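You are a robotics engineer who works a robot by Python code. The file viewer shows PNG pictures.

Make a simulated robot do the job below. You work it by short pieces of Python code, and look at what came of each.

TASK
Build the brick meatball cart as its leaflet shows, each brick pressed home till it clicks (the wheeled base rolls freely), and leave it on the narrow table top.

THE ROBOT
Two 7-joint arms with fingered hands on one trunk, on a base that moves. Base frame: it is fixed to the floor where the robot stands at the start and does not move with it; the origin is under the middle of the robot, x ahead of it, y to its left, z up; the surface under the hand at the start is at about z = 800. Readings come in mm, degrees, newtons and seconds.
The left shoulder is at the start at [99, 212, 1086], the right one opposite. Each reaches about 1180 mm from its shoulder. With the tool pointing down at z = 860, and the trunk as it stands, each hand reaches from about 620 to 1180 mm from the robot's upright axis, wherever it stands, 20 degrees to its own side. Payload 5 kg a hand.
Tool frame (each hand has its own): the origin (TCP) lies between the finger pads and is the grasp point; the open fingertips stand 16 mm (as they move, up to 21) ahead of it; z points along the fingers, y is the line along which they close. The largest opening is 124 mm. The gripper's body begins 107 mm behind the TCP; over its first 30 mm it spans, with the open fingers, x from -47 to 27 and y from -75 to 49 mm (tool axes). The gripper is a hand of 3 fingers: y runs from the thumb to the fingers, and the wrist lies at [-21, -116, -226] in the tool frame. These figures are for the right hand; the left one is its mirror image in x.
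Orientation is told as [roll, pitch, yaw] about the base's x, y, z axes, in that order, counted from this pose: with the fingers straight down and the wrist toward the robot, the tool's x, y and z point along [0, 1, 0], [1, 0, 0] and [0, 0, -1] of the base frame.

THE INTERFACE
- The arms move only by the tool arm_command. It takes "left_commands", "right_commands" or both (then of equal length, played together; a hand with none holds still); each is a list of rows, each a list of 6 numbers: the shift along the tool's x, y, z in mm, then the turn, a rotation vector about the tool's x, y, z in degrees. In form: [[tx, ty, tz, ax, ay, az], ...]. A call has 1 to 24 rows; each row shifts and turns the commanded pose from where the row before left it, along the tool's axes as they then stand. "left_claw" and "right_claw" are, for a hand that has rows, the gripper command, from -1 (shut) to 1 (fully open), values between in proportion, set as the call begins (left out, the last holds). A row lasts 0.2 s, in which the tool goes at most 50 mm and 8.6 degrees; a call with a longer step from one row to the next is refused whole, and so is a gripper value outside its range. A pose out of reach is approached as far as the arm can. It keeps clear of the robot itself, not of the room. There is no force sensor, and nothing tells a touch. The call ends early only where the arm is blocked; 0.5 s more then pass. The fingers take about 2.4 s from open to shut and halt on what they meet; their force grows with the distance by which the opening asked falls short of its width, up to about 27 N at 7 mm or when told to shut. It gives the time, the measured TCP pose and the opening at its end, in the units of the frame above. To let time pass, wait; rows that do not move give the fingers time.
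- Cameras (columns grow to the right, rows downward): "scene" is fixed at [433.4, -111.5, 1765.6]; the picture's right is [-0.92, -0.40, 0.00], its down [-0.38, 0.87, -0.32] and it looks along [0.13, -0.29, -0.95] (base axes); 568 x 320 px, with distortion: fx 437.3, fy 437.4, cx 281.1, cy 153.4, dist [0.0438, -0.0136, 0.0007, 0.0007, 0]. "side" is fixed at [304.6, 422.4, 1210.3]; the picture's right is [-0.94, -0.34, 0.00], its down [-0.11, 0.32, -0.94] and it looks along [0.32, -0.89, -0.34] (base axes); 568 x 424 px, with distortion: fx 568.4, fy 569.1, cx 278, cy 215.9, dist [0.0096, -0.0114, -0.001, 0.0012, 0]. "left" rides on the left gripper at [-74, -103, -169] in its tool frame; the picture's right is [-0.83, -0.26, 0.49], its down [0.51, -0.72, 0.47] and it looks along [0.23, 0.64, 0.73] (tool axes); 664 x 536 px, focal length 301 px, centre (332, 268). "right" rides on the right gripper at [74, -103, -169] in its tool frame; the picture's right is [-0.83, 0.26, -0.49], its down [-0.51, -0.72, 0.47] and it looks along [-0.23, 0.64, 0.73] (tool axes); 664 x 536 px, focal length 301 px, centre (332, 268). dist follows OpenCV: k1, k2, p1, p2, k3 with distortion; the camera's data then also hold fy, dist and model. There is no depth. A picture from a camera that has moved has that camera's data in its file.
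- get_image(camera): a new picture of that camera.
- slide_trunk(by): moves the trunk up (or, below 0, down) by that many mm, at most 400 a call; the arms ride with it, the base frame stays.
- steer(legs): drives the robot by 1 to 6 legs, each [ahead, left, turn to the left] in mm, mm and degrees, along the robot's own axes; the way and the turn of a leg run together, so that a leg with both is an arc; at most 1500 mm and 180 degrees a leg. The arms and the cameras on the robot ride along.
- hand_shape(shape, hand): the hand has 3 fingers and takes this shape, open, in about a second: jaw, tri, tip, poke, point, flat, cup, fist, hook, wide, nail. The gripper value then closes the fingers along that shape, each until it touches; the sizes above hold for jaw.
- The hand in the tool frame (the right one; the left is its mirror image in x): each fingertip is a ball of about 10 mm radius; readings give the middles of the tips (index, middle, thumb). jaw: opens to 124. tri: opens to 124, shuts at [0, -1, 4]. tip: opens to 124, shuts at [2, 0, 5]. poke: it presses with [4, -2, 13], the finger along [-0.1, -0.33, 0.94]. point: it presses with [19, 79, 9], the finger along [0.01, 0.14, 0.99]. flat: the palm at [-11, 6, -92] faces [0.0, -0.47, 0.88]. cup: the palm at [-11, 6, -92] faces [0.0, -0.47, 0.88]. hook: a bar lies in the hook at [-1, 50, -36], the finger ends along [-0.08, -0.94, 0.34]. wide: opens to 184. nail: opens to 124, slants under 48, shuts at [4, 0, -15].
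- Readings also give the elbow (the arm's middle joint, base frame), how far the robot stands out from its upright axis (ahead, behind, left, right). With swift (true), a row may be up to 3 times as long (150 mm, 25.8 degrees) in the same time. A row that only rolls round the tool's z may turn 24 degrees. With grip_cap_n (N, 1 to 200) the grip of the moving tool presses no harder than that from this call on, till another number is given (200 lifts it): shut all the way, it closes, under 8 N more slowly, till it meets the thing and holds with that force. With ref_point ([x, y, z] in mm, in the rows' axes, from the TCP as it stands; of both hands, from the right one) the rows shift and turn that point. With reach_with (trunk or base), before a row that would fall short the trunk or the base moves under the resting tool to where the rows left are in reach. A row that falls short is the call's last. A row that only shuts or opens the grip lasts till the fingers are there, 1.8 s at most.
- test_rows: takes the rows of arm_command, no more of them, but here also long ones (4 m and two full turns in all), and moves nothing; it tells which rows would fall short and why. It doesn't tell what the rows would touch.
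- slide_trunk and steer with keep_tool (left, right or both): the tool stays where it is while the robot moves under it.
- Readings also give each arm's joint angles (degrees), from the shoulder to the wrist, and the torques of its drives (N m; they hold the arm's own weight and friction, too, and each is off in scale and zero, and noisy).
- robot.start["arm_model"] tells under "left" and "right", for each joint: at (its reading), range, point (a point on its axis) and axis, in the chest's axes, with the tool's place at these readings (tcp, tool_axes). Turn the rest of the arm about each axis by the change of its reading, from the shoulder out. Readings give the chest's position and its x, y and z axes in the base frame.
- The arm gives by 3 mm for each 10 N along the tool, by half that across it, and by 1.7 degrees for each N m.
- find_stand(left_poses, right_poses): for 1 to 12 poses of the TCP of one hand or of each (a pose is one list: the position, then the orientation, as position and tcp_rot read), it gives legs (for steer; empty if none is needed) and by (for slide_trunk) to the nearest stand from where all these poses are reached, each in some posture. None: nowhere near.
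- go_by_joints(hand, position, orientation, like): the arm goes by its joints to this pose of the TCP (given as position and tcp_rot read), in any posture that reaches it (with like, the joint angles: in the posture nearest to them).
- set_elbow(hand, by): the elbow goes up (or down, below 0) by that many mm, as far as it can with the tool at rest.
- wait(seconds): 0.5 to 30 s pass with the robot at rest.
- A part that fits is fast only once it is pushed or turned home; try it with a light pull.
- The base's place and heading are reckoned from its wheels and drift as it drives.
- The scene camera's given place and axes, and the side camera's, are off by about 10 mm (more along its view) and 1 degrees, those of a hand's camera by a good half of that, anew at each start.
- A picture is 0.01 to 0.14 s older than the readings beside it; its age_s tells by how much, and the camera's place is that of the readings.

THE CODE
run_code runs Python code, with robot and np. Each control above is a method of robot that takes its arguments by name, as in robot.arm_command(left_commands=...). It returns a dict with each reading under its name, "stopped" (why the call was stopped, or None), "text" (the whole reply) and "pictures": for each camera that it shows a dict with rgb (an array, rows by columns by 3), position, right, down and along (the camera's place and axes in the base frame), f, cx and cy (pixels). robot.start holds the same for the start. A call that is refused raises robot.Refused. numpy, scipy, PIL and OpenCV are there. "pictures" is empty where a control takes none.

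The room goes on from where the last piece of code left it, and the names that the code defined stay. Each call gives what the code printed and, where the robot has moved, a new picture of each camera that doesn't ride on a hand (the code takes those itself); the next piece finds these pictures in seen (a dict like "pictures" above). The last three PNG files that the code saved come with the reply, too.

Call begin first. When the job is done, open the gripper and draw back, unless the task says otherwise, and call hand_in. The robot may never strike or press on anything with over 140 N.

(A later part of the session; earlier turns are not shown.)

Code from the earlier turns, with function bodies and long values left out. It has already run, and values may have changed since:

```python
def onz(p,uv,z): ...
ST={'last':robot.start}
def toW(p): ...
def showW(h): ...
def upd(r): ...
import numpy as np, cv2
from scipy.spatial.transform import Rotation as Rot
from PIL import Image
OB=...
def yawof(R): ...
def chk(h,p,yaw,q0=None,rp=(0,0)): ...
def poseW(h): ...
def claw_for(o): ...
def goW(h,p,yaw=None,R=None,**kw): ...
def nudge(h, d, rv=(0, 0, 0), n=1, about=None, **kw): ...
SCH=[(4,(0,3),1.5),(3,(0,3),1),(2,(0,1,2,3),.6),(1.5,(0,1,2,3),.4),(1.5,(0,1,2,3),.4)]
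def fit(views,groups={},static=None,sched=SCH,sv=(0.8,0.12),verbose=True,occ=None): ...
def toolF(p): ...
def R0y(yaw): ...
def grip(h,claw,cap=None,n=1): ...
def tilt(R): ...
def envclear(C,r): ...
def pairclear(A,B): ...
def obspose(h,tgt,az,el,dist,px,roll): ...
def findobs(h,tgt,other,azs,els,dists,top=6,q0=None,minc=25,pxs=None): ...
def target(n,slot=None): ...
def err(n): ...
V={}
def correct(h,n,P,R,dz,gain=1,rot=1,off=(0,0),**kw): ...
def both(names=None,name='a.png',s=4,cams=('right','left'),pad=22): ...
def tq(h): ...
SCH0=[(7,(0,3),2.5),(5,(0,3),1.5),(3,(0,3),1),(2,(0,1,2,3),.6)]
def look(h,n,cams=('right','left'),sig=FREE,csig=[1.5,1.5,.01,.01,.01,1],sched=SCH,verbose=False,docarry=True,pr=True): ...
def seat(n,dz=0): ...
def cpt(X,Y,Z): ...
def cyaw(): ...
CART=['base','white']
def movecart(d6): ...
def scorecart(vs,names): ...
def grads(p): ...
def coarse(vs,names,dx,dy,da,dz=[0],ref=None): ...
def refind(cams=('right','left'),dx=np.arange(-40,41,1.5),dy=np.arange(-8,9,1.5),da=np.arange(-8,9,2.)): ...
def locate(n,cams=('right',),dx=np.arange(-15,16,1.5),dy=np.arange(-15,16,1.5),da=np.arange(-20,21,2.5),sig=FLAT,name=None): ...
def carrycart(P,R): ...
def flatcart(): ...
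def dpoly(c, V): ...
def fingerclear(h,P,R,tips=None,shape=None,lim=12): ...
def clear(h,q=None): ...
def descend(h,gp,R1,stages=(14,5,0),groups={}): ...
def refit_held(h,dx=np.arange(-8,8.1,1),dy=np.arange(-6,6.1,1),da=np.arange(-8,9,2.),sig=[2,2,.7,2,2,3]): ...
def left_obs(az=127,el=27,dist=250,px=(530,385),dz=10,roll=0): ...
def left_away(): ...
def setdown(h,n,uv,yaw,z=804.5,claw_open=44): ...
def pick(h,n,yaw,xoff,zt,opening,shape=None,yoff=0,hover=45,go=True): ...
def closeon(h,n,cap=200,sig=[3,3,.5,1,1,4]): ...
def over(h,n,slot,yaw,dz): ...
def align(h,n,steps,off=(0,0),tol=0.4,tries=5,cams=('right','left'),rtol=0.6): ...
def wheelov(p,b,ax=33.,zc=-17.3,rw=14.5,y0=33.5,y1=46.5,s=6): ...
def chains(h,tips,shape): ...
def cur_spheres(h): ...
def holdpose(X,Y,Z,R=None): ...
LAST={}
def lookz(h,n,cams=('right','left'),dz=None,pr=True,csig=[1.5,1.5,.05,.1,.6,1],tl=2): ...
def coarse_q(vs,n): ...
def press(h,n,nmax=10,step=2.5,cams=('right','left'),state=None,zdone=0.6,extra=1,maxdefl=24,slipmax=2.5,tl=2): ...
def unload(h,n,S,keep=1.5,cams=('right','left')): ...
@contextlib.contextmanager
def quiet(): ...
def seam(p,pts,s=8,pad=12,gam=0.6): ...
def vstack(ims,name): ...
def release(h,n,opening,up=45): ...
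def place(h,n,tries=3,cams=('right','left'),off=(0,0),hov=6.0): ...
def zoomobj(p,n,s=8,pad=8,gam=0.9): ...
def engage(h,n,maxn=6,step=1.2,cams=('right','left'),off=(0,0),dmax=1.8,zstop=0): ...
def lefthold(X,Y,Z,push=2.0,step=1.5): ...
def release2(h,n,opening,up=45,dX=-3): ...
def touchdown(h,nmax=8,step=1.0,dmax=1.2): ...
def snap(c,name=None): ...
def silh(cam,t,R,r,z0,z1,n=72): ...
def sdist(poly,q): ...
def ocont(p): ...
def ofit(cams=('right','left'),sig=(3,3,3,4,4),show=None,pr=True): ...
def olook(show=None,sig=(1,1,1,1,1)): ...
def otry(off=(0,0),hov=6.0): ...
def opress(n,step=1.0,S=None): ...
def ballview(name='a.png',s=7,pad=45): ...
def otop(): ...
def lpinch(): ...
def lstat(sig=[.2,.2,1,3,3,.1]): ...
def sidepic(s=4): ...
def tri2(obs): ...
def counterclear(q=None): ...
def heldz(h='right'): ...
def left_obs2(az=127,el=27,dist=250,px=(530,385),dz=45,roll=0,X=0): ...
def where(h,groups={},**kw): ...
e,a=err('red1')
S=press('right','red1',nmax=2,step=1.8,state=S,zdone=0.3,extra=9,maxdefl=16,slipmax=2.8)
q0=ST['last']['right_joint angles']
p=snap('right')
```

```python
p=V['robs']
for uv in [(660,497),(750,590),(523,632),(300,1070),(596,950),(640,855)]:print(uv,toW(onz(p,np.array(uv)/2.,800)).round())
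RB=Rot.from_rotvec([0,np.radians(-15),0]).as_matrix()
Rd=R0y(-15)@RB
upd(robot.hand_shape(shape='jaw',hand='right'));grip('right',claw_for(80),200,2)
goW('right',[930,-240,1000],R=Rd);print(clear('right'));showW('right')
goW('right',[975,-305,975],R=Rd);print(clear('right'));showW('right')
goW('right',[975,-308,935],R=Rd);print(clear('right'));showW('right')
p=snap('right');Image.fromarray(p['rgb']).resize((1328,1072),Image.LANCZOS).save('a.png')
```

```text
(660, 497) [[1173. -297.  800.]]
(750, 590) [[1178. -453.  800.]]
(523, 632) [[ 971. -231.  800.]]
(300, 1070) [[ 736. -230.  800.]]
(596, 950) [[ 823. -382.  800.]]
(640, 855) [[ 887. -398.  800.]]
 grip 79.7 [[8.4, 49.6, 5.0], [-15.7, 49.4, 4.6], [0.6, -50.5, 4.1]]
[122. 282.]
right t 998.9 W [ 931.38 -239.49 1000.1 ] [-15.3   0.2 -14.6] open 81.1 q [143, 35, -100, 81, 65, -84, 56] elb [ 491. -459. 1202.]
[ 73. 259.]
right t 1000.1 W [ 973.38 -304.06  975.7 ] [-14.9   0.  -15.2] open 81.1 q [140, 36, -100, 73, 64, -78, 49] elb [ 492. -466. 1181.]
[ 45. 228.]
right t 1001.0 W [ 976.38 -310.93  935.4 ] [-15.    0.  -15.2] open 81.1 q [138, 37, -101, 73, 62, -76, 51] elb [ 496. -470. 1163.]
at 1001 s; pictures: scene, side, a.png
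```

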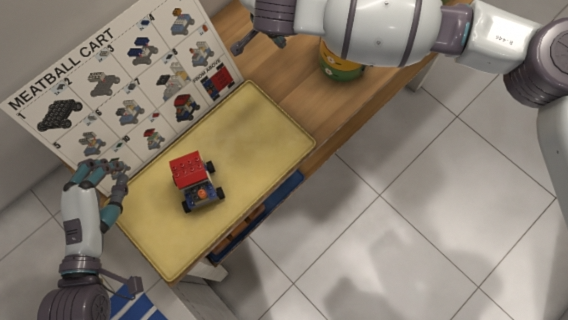

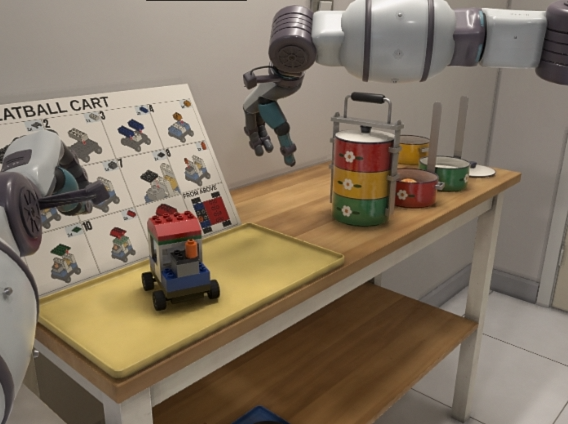

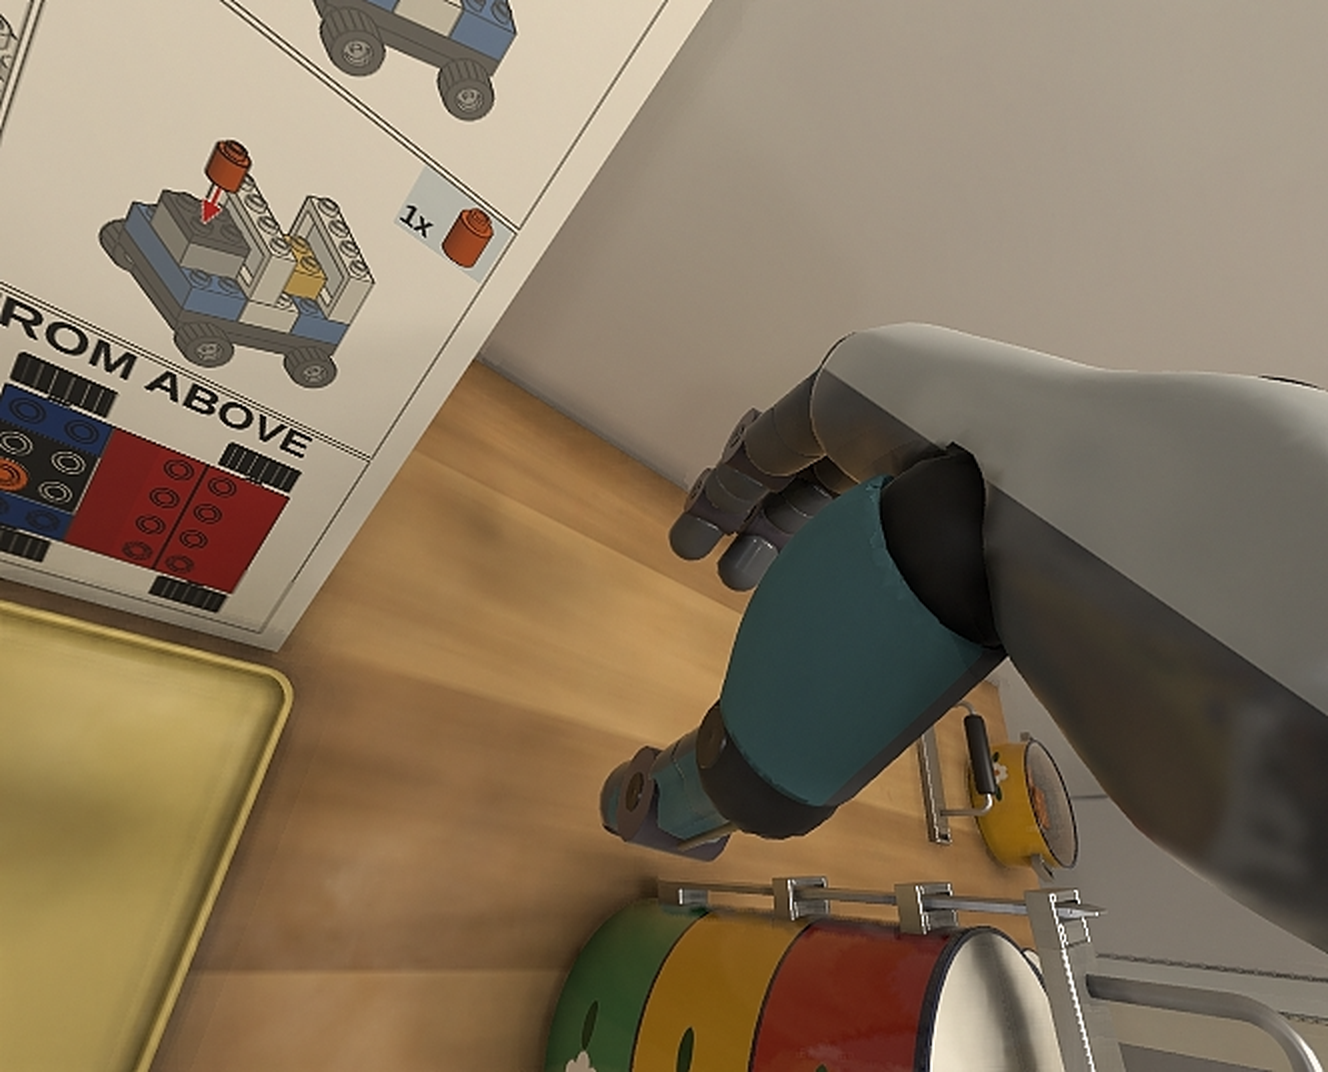

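```python
goW('right',[960,-280,985],R=Rd);goW('right',[900,-150,1000],R=R0y(10)@RB);goW('right',[860,0,990],R=R0y(50)@RB)
Rg=R0y(cyaw())@RB
def gpt():return cpt(7,-0.5,72.8)-Rg@np.array([0,0,3.5])
goW('right',gpt()+[0,0,50],R=Rg);print(pairclear(cur_spheres('left'),cur_spheres('right')))
P,R=look('right',None);flatcart();Rg=R0y(cyaw())@RB
fingerclear('right',gpt(),Rg)
P,R=descend('right',gpt(),Rg,stages=(22,7,0))
P,R=look('right',None)
print([(OB['base']['R'].T@(P+R@np.array(t)-OB['base']['t'])).round(1) for t in ST['last']['right_fingertips']])
both(CART,'a.png',s=3)
```

```text
43.89701261969563
cart [843.79  42.6  836.3 ] -21.72 tool [848.37  42.78 960.31]
  clear: thumb0:red2 9.0,red1 11.0,green 10.5,floor 92.7 | index0:win2 10.8,red2 7.3,green 8.1,floor 91.0 | index1:red2 11.3 | middle0:red2 8.3,red1 7.1,green 10.8,floor 97.6 | middle1:red2 11.6,red1 11.2
 at [849.79  40.53 912.78] [-14.68  -0.16  68.3 ] want [849.27  39.88 912.48] [135. 200.]
cart [843.38  42.68 836.3 ] -21.75 tool [849.41  40.6  912.76]
[array([-0.5, 49.9, 69.6]), array([22.7, 49.7, 76.1]), array([  7.4, -51. ,  72. ])]
at 1010 s; pictures: scene, side, a.png
```

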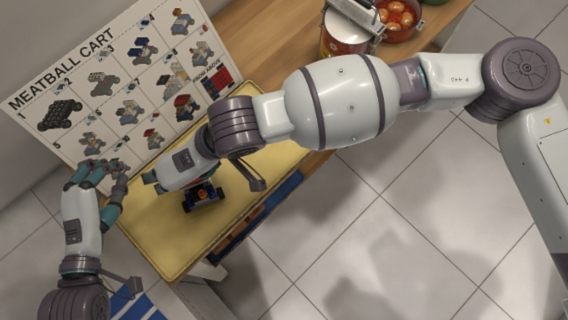

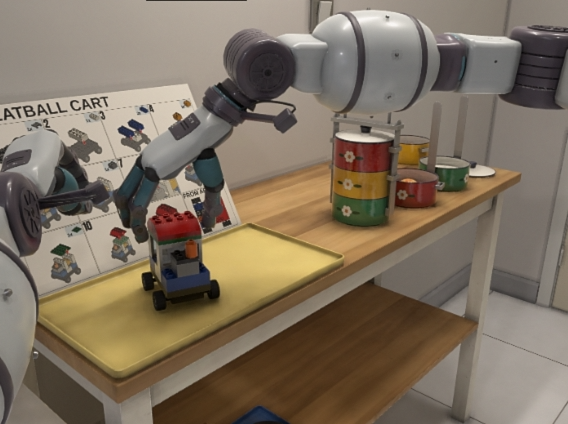

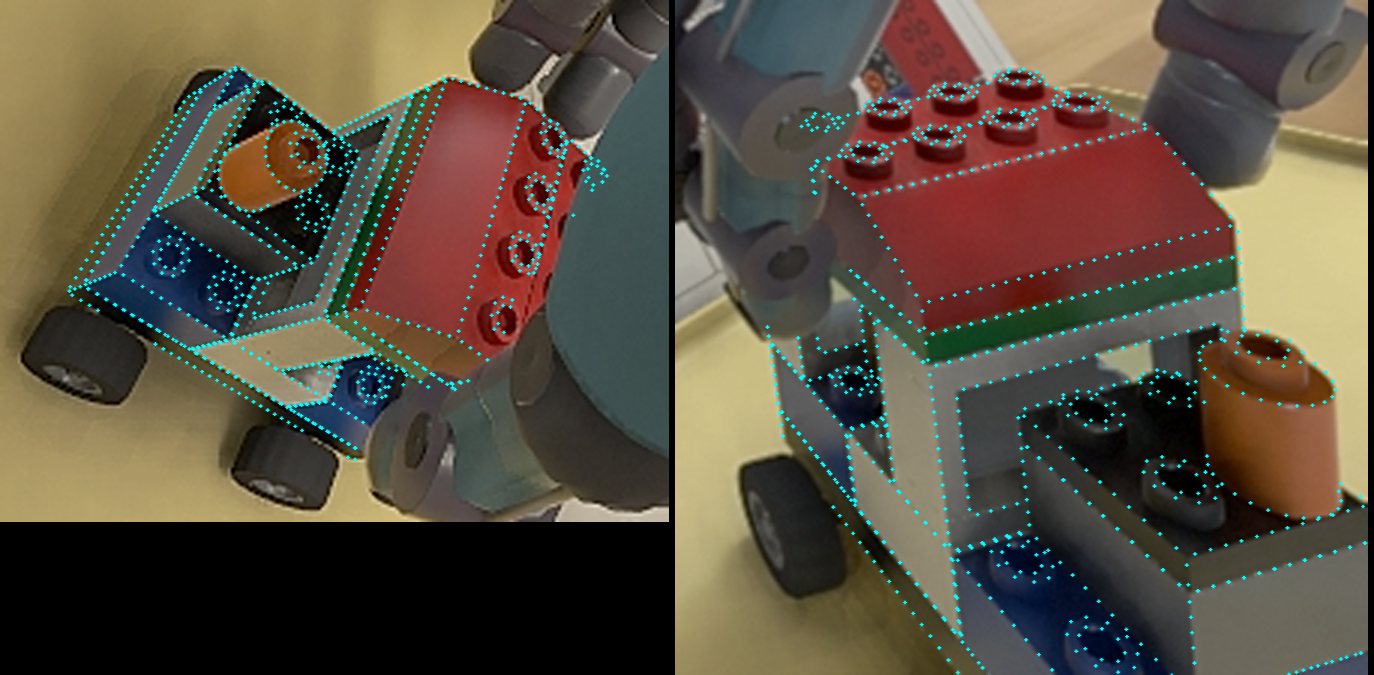

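```python
grip('right',-1,4,4);grip('right',-1,16,2)
FREE=[3,3,3,3,3,3]
def cartlook(cams=('right','left')):
    for c in cams:V[c]=snap(c)
    vs=[V[c] for c in cams];fit(vs,{'c':(CART,FREE)},static=[],sched=SCH0+SCH[-2:],verbose=False)
    P,R=toolF(V['right']);b=OB['base'];t=R.T@(b['t']-P)
    print('cart',b['t'],round(yawof(b['R']),2),'tilt',tilt(b['R']),'inhand',t,'open',ST['last']['right_opening']);return P,R
def setrel():
    global CREL
    P,R=toolF(V['right']);CREL={n:(R.T@(OB[n]['t']-P),R.T@OB[n]['R']) for n in CART}
def carryall():
    P,R=poseW('right')
    for n in CART:OB[n]=dict(kind=OB[n]['kind'],t=P+R@CREL[n][0],R=R@CREL[n][1])
cartlook();setrel()
nudge('right',[0,0,7],n=4);carryall();cartlook();setrel()
upd(robot.wait(seconds=2));cartlook()
both(CART,'a.png',s=3)
```

```text
grip 58.7 [[8.2, 39.0, 5.4], [-15.8, 39.2, 5.0], [-0.3, -41.8, 4.3]]
 grip 57.5 [[8.5, 37.9, 4.7], [-16.0, 38.2, 4.9], [0.3, -40.6, 2.4]]
cart [842.33  42.48 836.82] -22.28 tilt [0.24 0.26] inhand [25.59 -1.03 71.61] open 57.5
cart [841.54  42.25 843.62] -22.2 tilt [0.28 0.57] inhand [26.   -1.04 71.7 ] open 57.2
cart [841.68  42.26 843.72] -22.22 tilt [0.34 0.6 ] inhand [26.04 -1.03 71.67] open 57.2
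at 1016 s; pictures: scene, side, a.png
```

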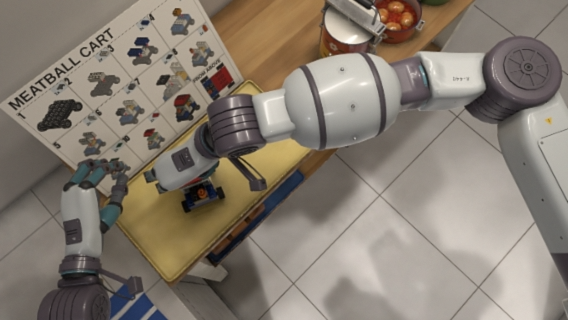

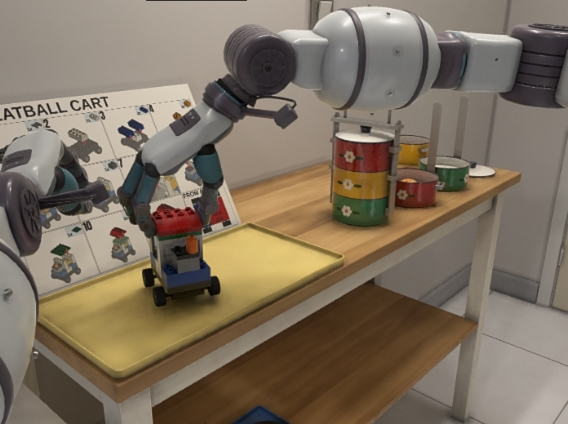

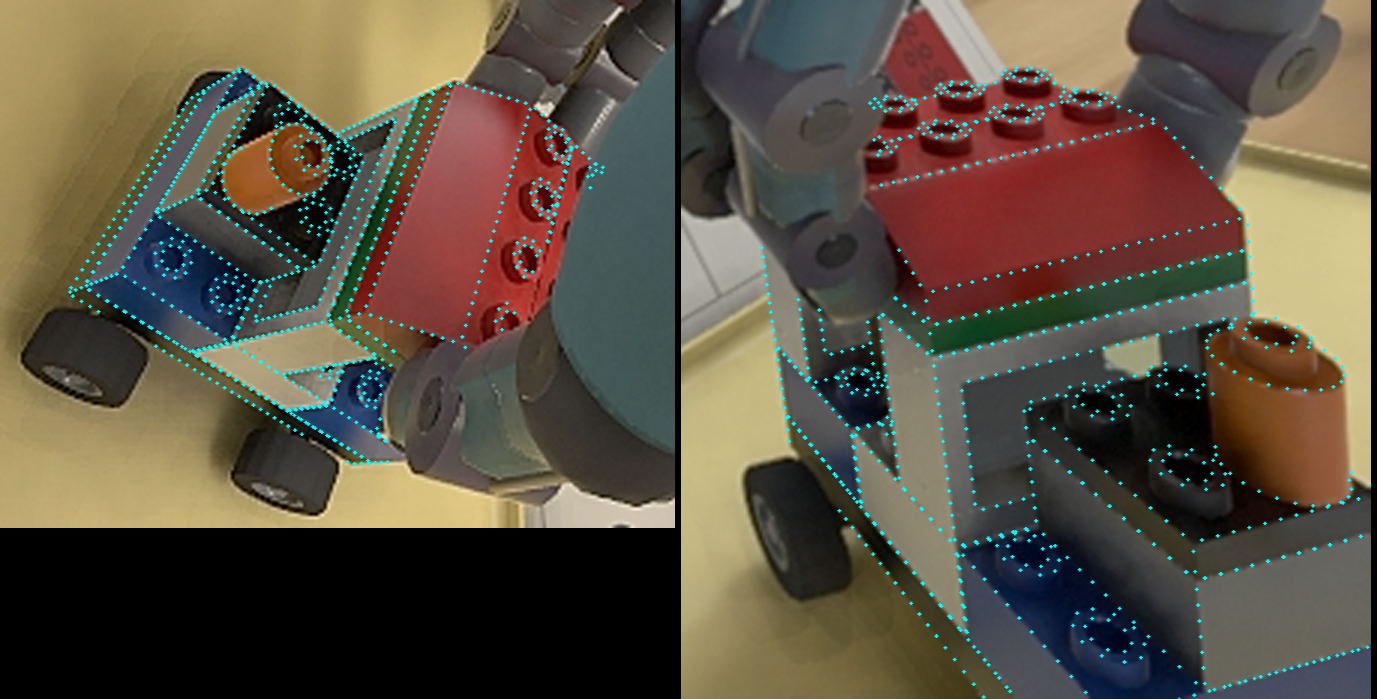

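```python
nudge('right',[-15,-15,48],n=6);carryall();cartlook();setrel()
def insp(name):
    carryall();cartlook();setrel();print(pairclear(cur_spheres('left'),cur_spheres('right')).round(),clear('right'))
    pts=[(x,y,z) for x in(-50,50) for y in(-45,45) for z in(-25,88)]
    Image.fromarray(seam(V['left'],pts,s=5,pad=0,gam=.7)).save(name)
nudge('right',[0,0,0],rv=(0,0,42),n=9,about=OB['base']['t']);insp('a.png')
nudge('right',[0,0,0],rv=(0,0,-62),n=12,about=OB['base']['t']);carryall()
nudge('right',[0,0,0],rv=(0,0,-62),n=12,about=OB['base']['t']);insp('b.png');showW('right')
```

```text
cart [825.6   26.51 892.91] -22.34 tilt [0.16 0.81] inhand [26.06 -1.08 71.48] open 57.2
cart [828.02  28.07 891.58] 19.6 tilt [-0.19  0.36] inhand [25.91 -1.26 71.44] open 57.2
82.0 [116. 217.]
cart [827.49  29.08 891.8 ] -104.82 tilt [ 0.36 -0.2 ] inhand [26.16 -0.96 71.63] open 57.2
54.0 [221. 270.]
right t 1025.8 W [828.65  19.87 968.1 ] [-14.4   0.  -14.1] open 57.2 q [143, 18, -100, 90, 68, -94, 80] elb [ 544. -321. 1220.]
at 1026 s; pictures: scene, side, a.png, b.png
```

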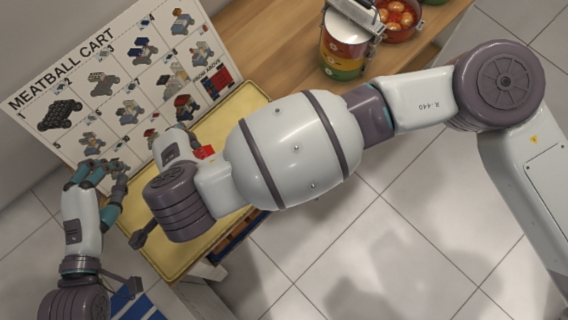

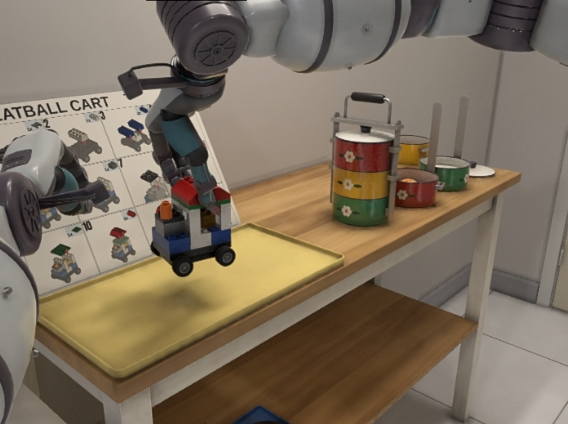

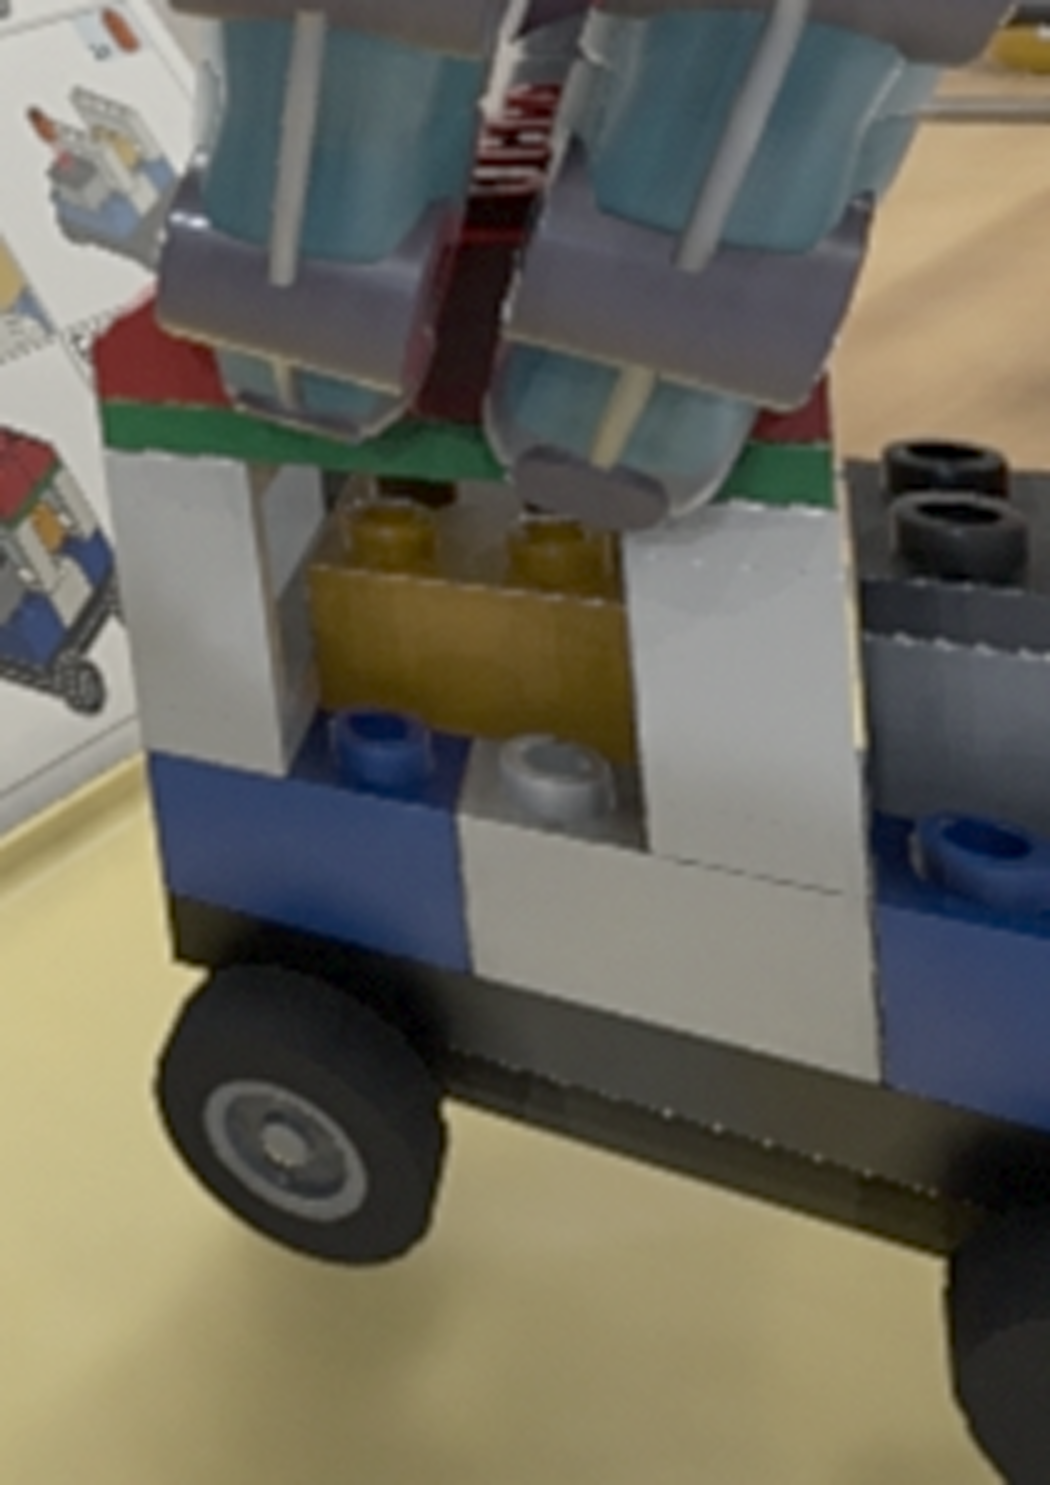

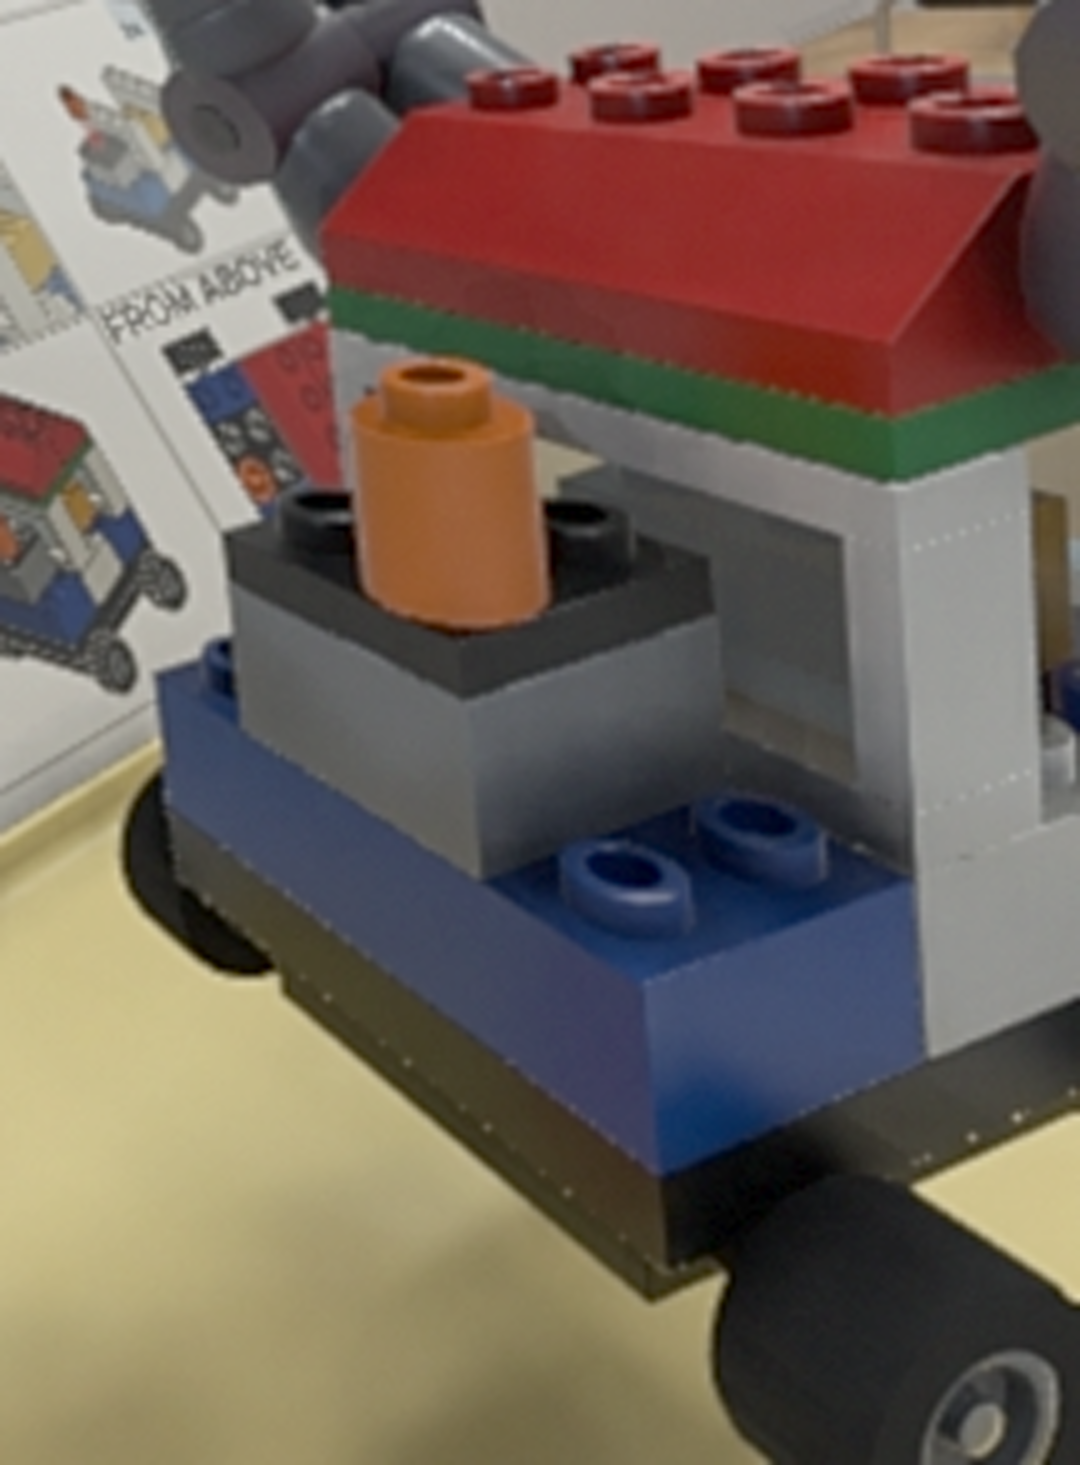

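```python
P,R=poseW('right')
goW('right',[870,-120,965],R=R);goW('right',[925,-255,965],R=R);print(clear('right'))
goW('right',[972,-310,965],R=R);print(clear('right'));showW('right')
if ST['last']['right_elbow'][2]<1200:upd(robot.set_elbow(hand='right',by=35))
print(clear('right'));showW('right')
goW('right',[972,-310,932],R=R);print(clear('right'));showW('right')
carryall();cartlook(cams=('right',))
Image.fromarray(V['right']['rgb']).resize((1328,1072),Image.LANCZOS).save('a.png')
```

```text
[101. 259.]
[ 67. 255.]
right t 1030.2 W [ 970.35 -311.3   962.9 ] [-14.4   0.5 -13.7] open 57.2 q [141, 37, -103, 74, 66, -76, 49] elb [ 485. -473. 1184.]
[ 80. 269.]
right t 1031.4 W [ 970.34 -311.52  962.8 ] [-14.7   0.4 -13.8] open 57.2 q [148, 36, -115, 74, 72, -70, 51] elb [ 483. -464. 1222.]
[ 61. 245.]
right t 1032.8 W [ 972.47 -309.11  934.  ] [-14.1  -0.1 -14.2] open 56.6 q [145, 36, -115, 74, 70, -69, 54] elb [ 487. -465. 1208.]
cart [ 971.71 -302.65  858.2 ] -103.93 tilt [-0.16  0.72] inhand [24.39 -1.88 72.39] open 56.6
at 1033 s; pictures: scene, side, a.png
```

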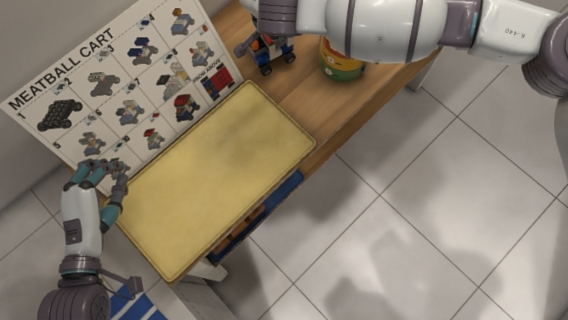

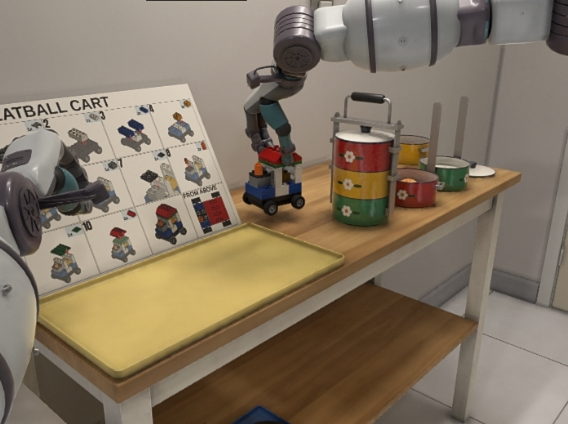

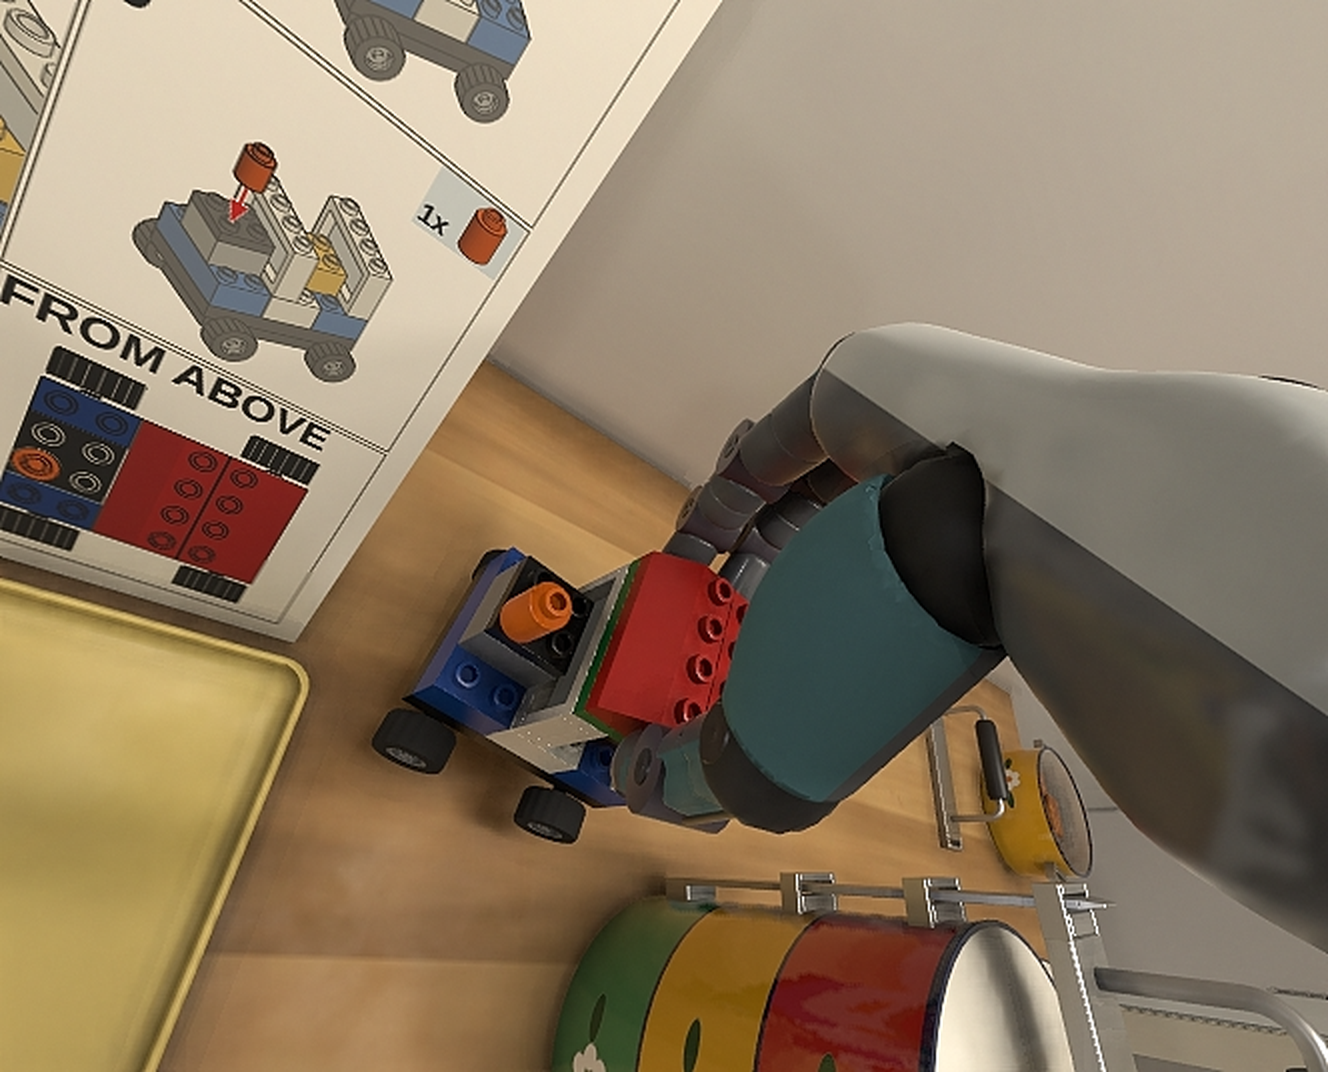

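```python
print(poseW('right'))
print(clear('right'), tq('right'))
import inspect
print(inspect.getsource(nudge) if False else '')
for c in ('right','left'):
    snap(c)
```

```text
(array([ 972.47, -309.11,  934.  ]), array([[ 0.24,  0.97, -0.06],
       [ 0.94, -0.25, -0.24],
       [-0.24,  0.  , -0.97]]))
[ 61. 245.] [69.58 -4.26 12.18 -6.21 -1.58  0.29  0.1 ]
at 1033 s; pictures: none, as the robot has not moved
```

```python
nudge('right',[0,0,-20],n=6)
print(poseW('right')[0], clear('right'), tq('right'))
from PIL import Image
for c in ('right','left'):
    r=robot.get_image(camera=c)
    Image.fromarray(r['pictures'][c]['rgb']).save(f'/tmp/{c}_now.png')
```

```text
[ 972.01 -309.3   914.3 ] [ 49. 225.] [69.6  -4.5  11.54 -6.44 -1.57  0.49  0.08]
at 1035 s; pictures: scene, side, right_now.png, left_now.png
```

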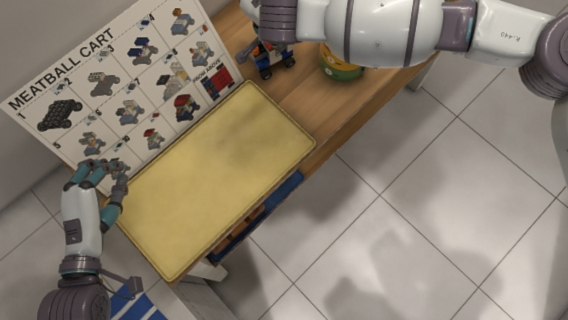

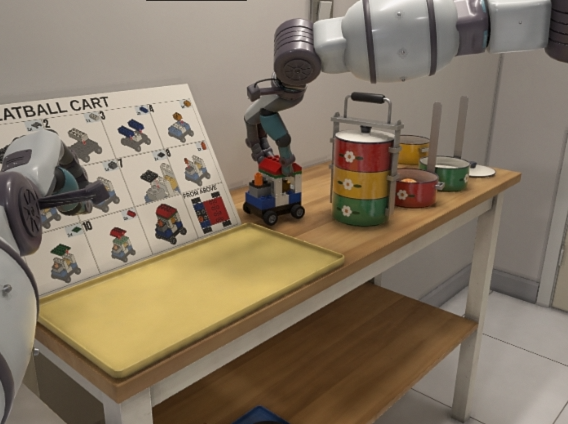

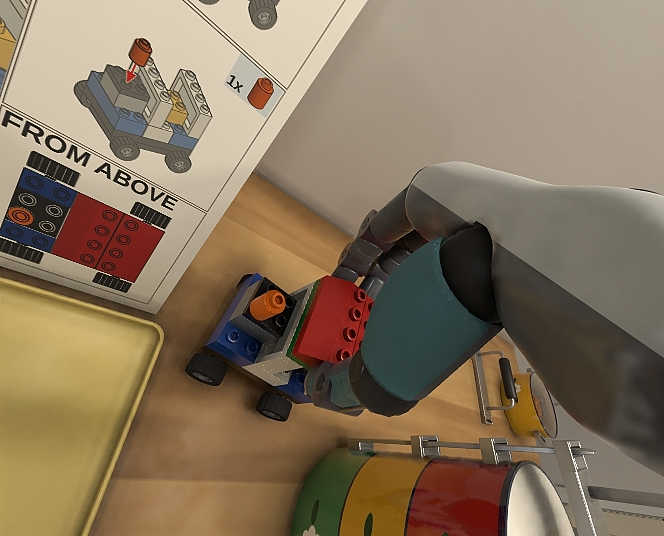

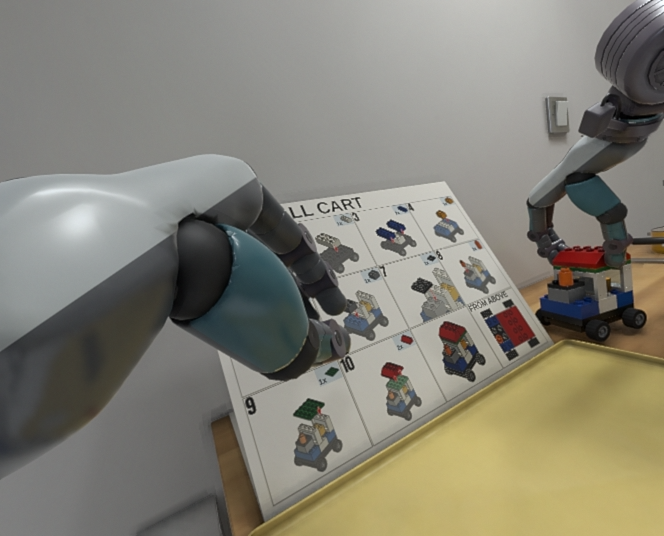

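```python
for i in range(5):
    nudge('right',[0,0,-1.5],n=1)
    print(i,np.round(poseW('right')[0],2), clear('right'), tq('right'))
```

```text
0 [ 971.22 -308.98  913.6 ] [ 48. 223.] [67.69 -4.96 12.03 -6.44 -1.82  0.53  0.16]
1 [ 971.38 -306.52  910.8 ] [ 47. 221.] [69.74 -4.1  12.18 -5.48 -1.77  0.5   0.18]
2 [ 971.22 -307.68  910.1 ] [ 46. 220.] [68.97 -4.24 12.71 -6.78 -1.62  0.53  0.17]
3 [ 971.09 -307.63  909.9 ] [ 47. 221.] [65.55 -4.34 11.44 -5.82 -1.55  0.58  0.21]
4 [ 971.07 -307.85  909.6 ] [ 47. 221.] [63.   -5.43 11.04 -5.86 -1.35  0.5   0.14]
at 1037 s; pictures: scene, side
```

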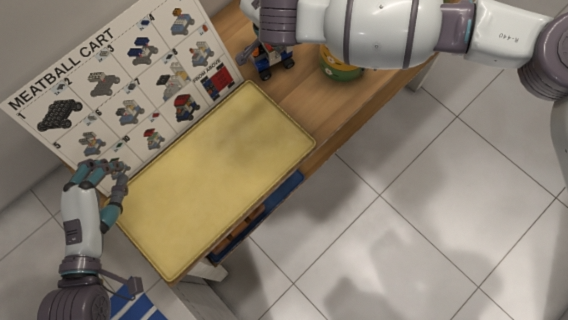

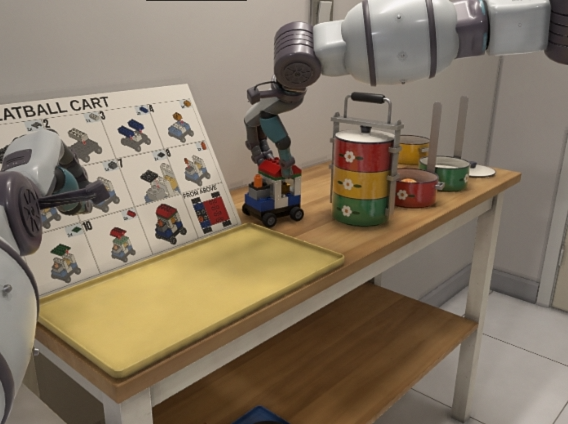

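```python
for d in (-1.5,-1.5):
    nudge('right',[0,0,d],n=1)
    print(d,np.round(poseW('right')[0],2), clear('right'), tq('right'))
r=robot.get_image(camera='right'); im=Image.fromarray(r['pictures']['right']['rgb']).crop((160,240,400,440)).resize((960,800),Image.LANCZOS); im.save('/tmp/right_c.png')
for d in (1.5,1.5,1.5):
    nudge('right',[0,0,d],n=1)
    print(d,np.round(poseW('right')[0],2), clear('right'), tq('right'))
r=robot.get_image(camera='left'); im=Image.fromarray(r['pictures']['left']['rgb']).crop((500,200,664,360)).resize((984,960),Image.LANCZOS); im.save('/tmp/left_c.png')
```

```text
-1.5 [ 972.12 -308.28  907.6 ] [ 46. 220.] [58.6  -5.52  9.96 -6.08 -0.92  0.59  0.2 ]
-1.5 [ 972.02 -307.78  907.5 ] [ 47. 221.] [56.45 -4.55  9.36 -3.97 -0.29  0.16  0.05]
1.5 [ 971.11 -307.94  909.1 ] [ 46. 220.] [60.63 -4.66 10.65 -4.61 -0.84  0.31  0.03]
1.5 [ 971.56 -307.97  909.6 ] [ 46. 221.] [63.03 -4.45 10.67 -6.09 -0.8   0.28  0.15]
1.5 [ 971.43 -307.92  909.8 ] [ 46. 221.] [67.27 -4.05 11.53 -5.48 -1.28  0.34  0.23]
at 1039 s; pictures: scene, side, right_c.png, left_c.png
```

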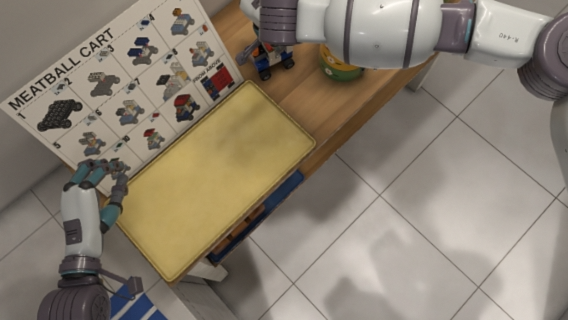

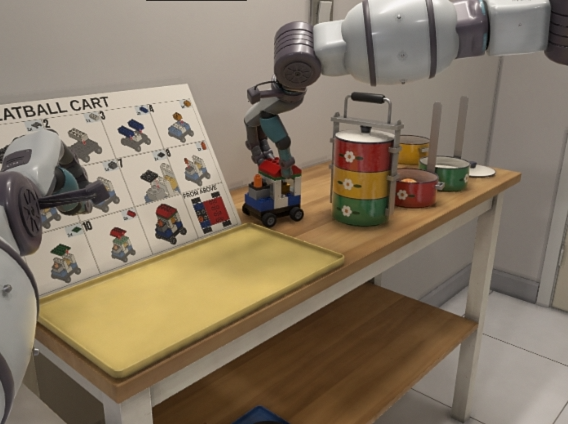

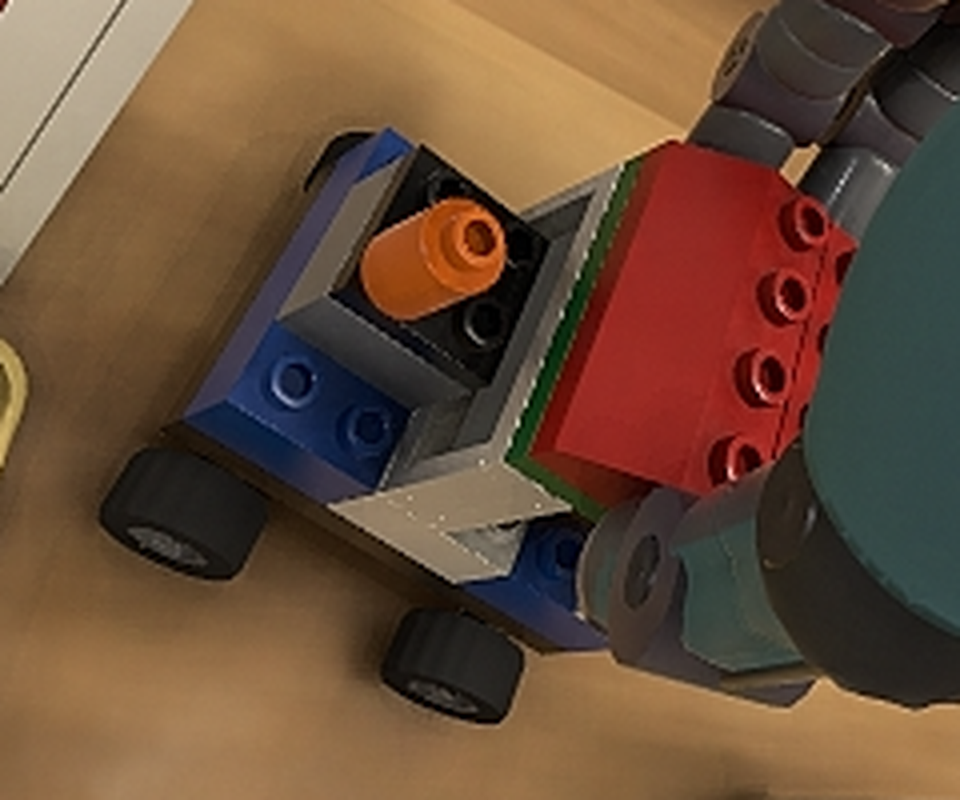

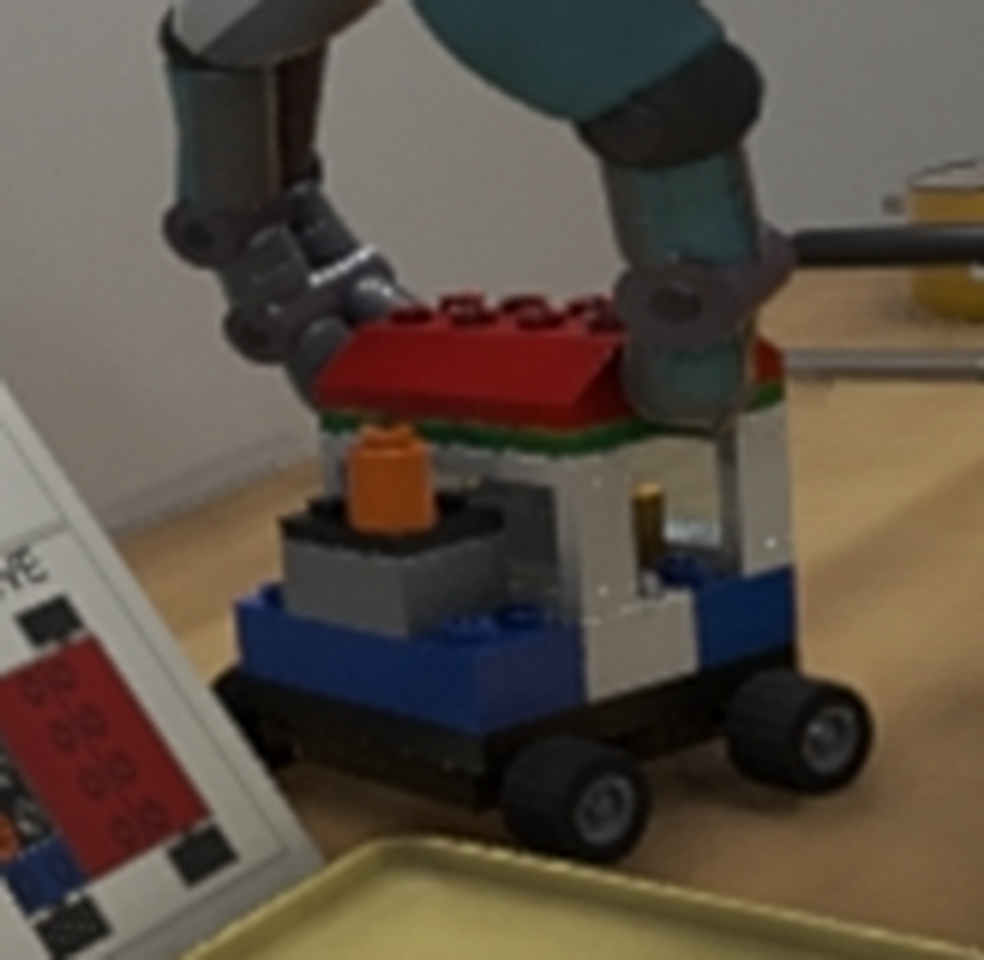

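```python
grip('right',claw_for(82),200,2)
print(np.round(poseW('right')[0],2), clear('right'), tq('right'))
upd(robot.wait(seconds=1.0))
r=robot.get_image(camera='right'); im=Image.fromarray(r['pictures']['right']['rgb']).crop((160,220,440,450)).resize((980,805),Image.LANCZOS); im.save('/tmp/right_c.png')
r=robot.get_image(camera='left'); im=Image.fromarray(r['pictures']['left']['rgb']).crop((500,200,664,360)).resize((984,960),Image.LANCZOS); im.save('/tmp/left_c.png')
print(r['text'][:1500])
```

```text
grip 81.8 [[8.9, 51.5, 4.4], [-14.9, 51.1, 5.0], [0.2, -51.9, 2.9]]
[ 971.8  -307.76  908.3 ] [ 45. 219.] [67.51 -4.8  10.88 -5.34 -1.45  0.4   0.12]
taken
at 1042 s; pictures: scene, side, right_c.png, left_c.png
```

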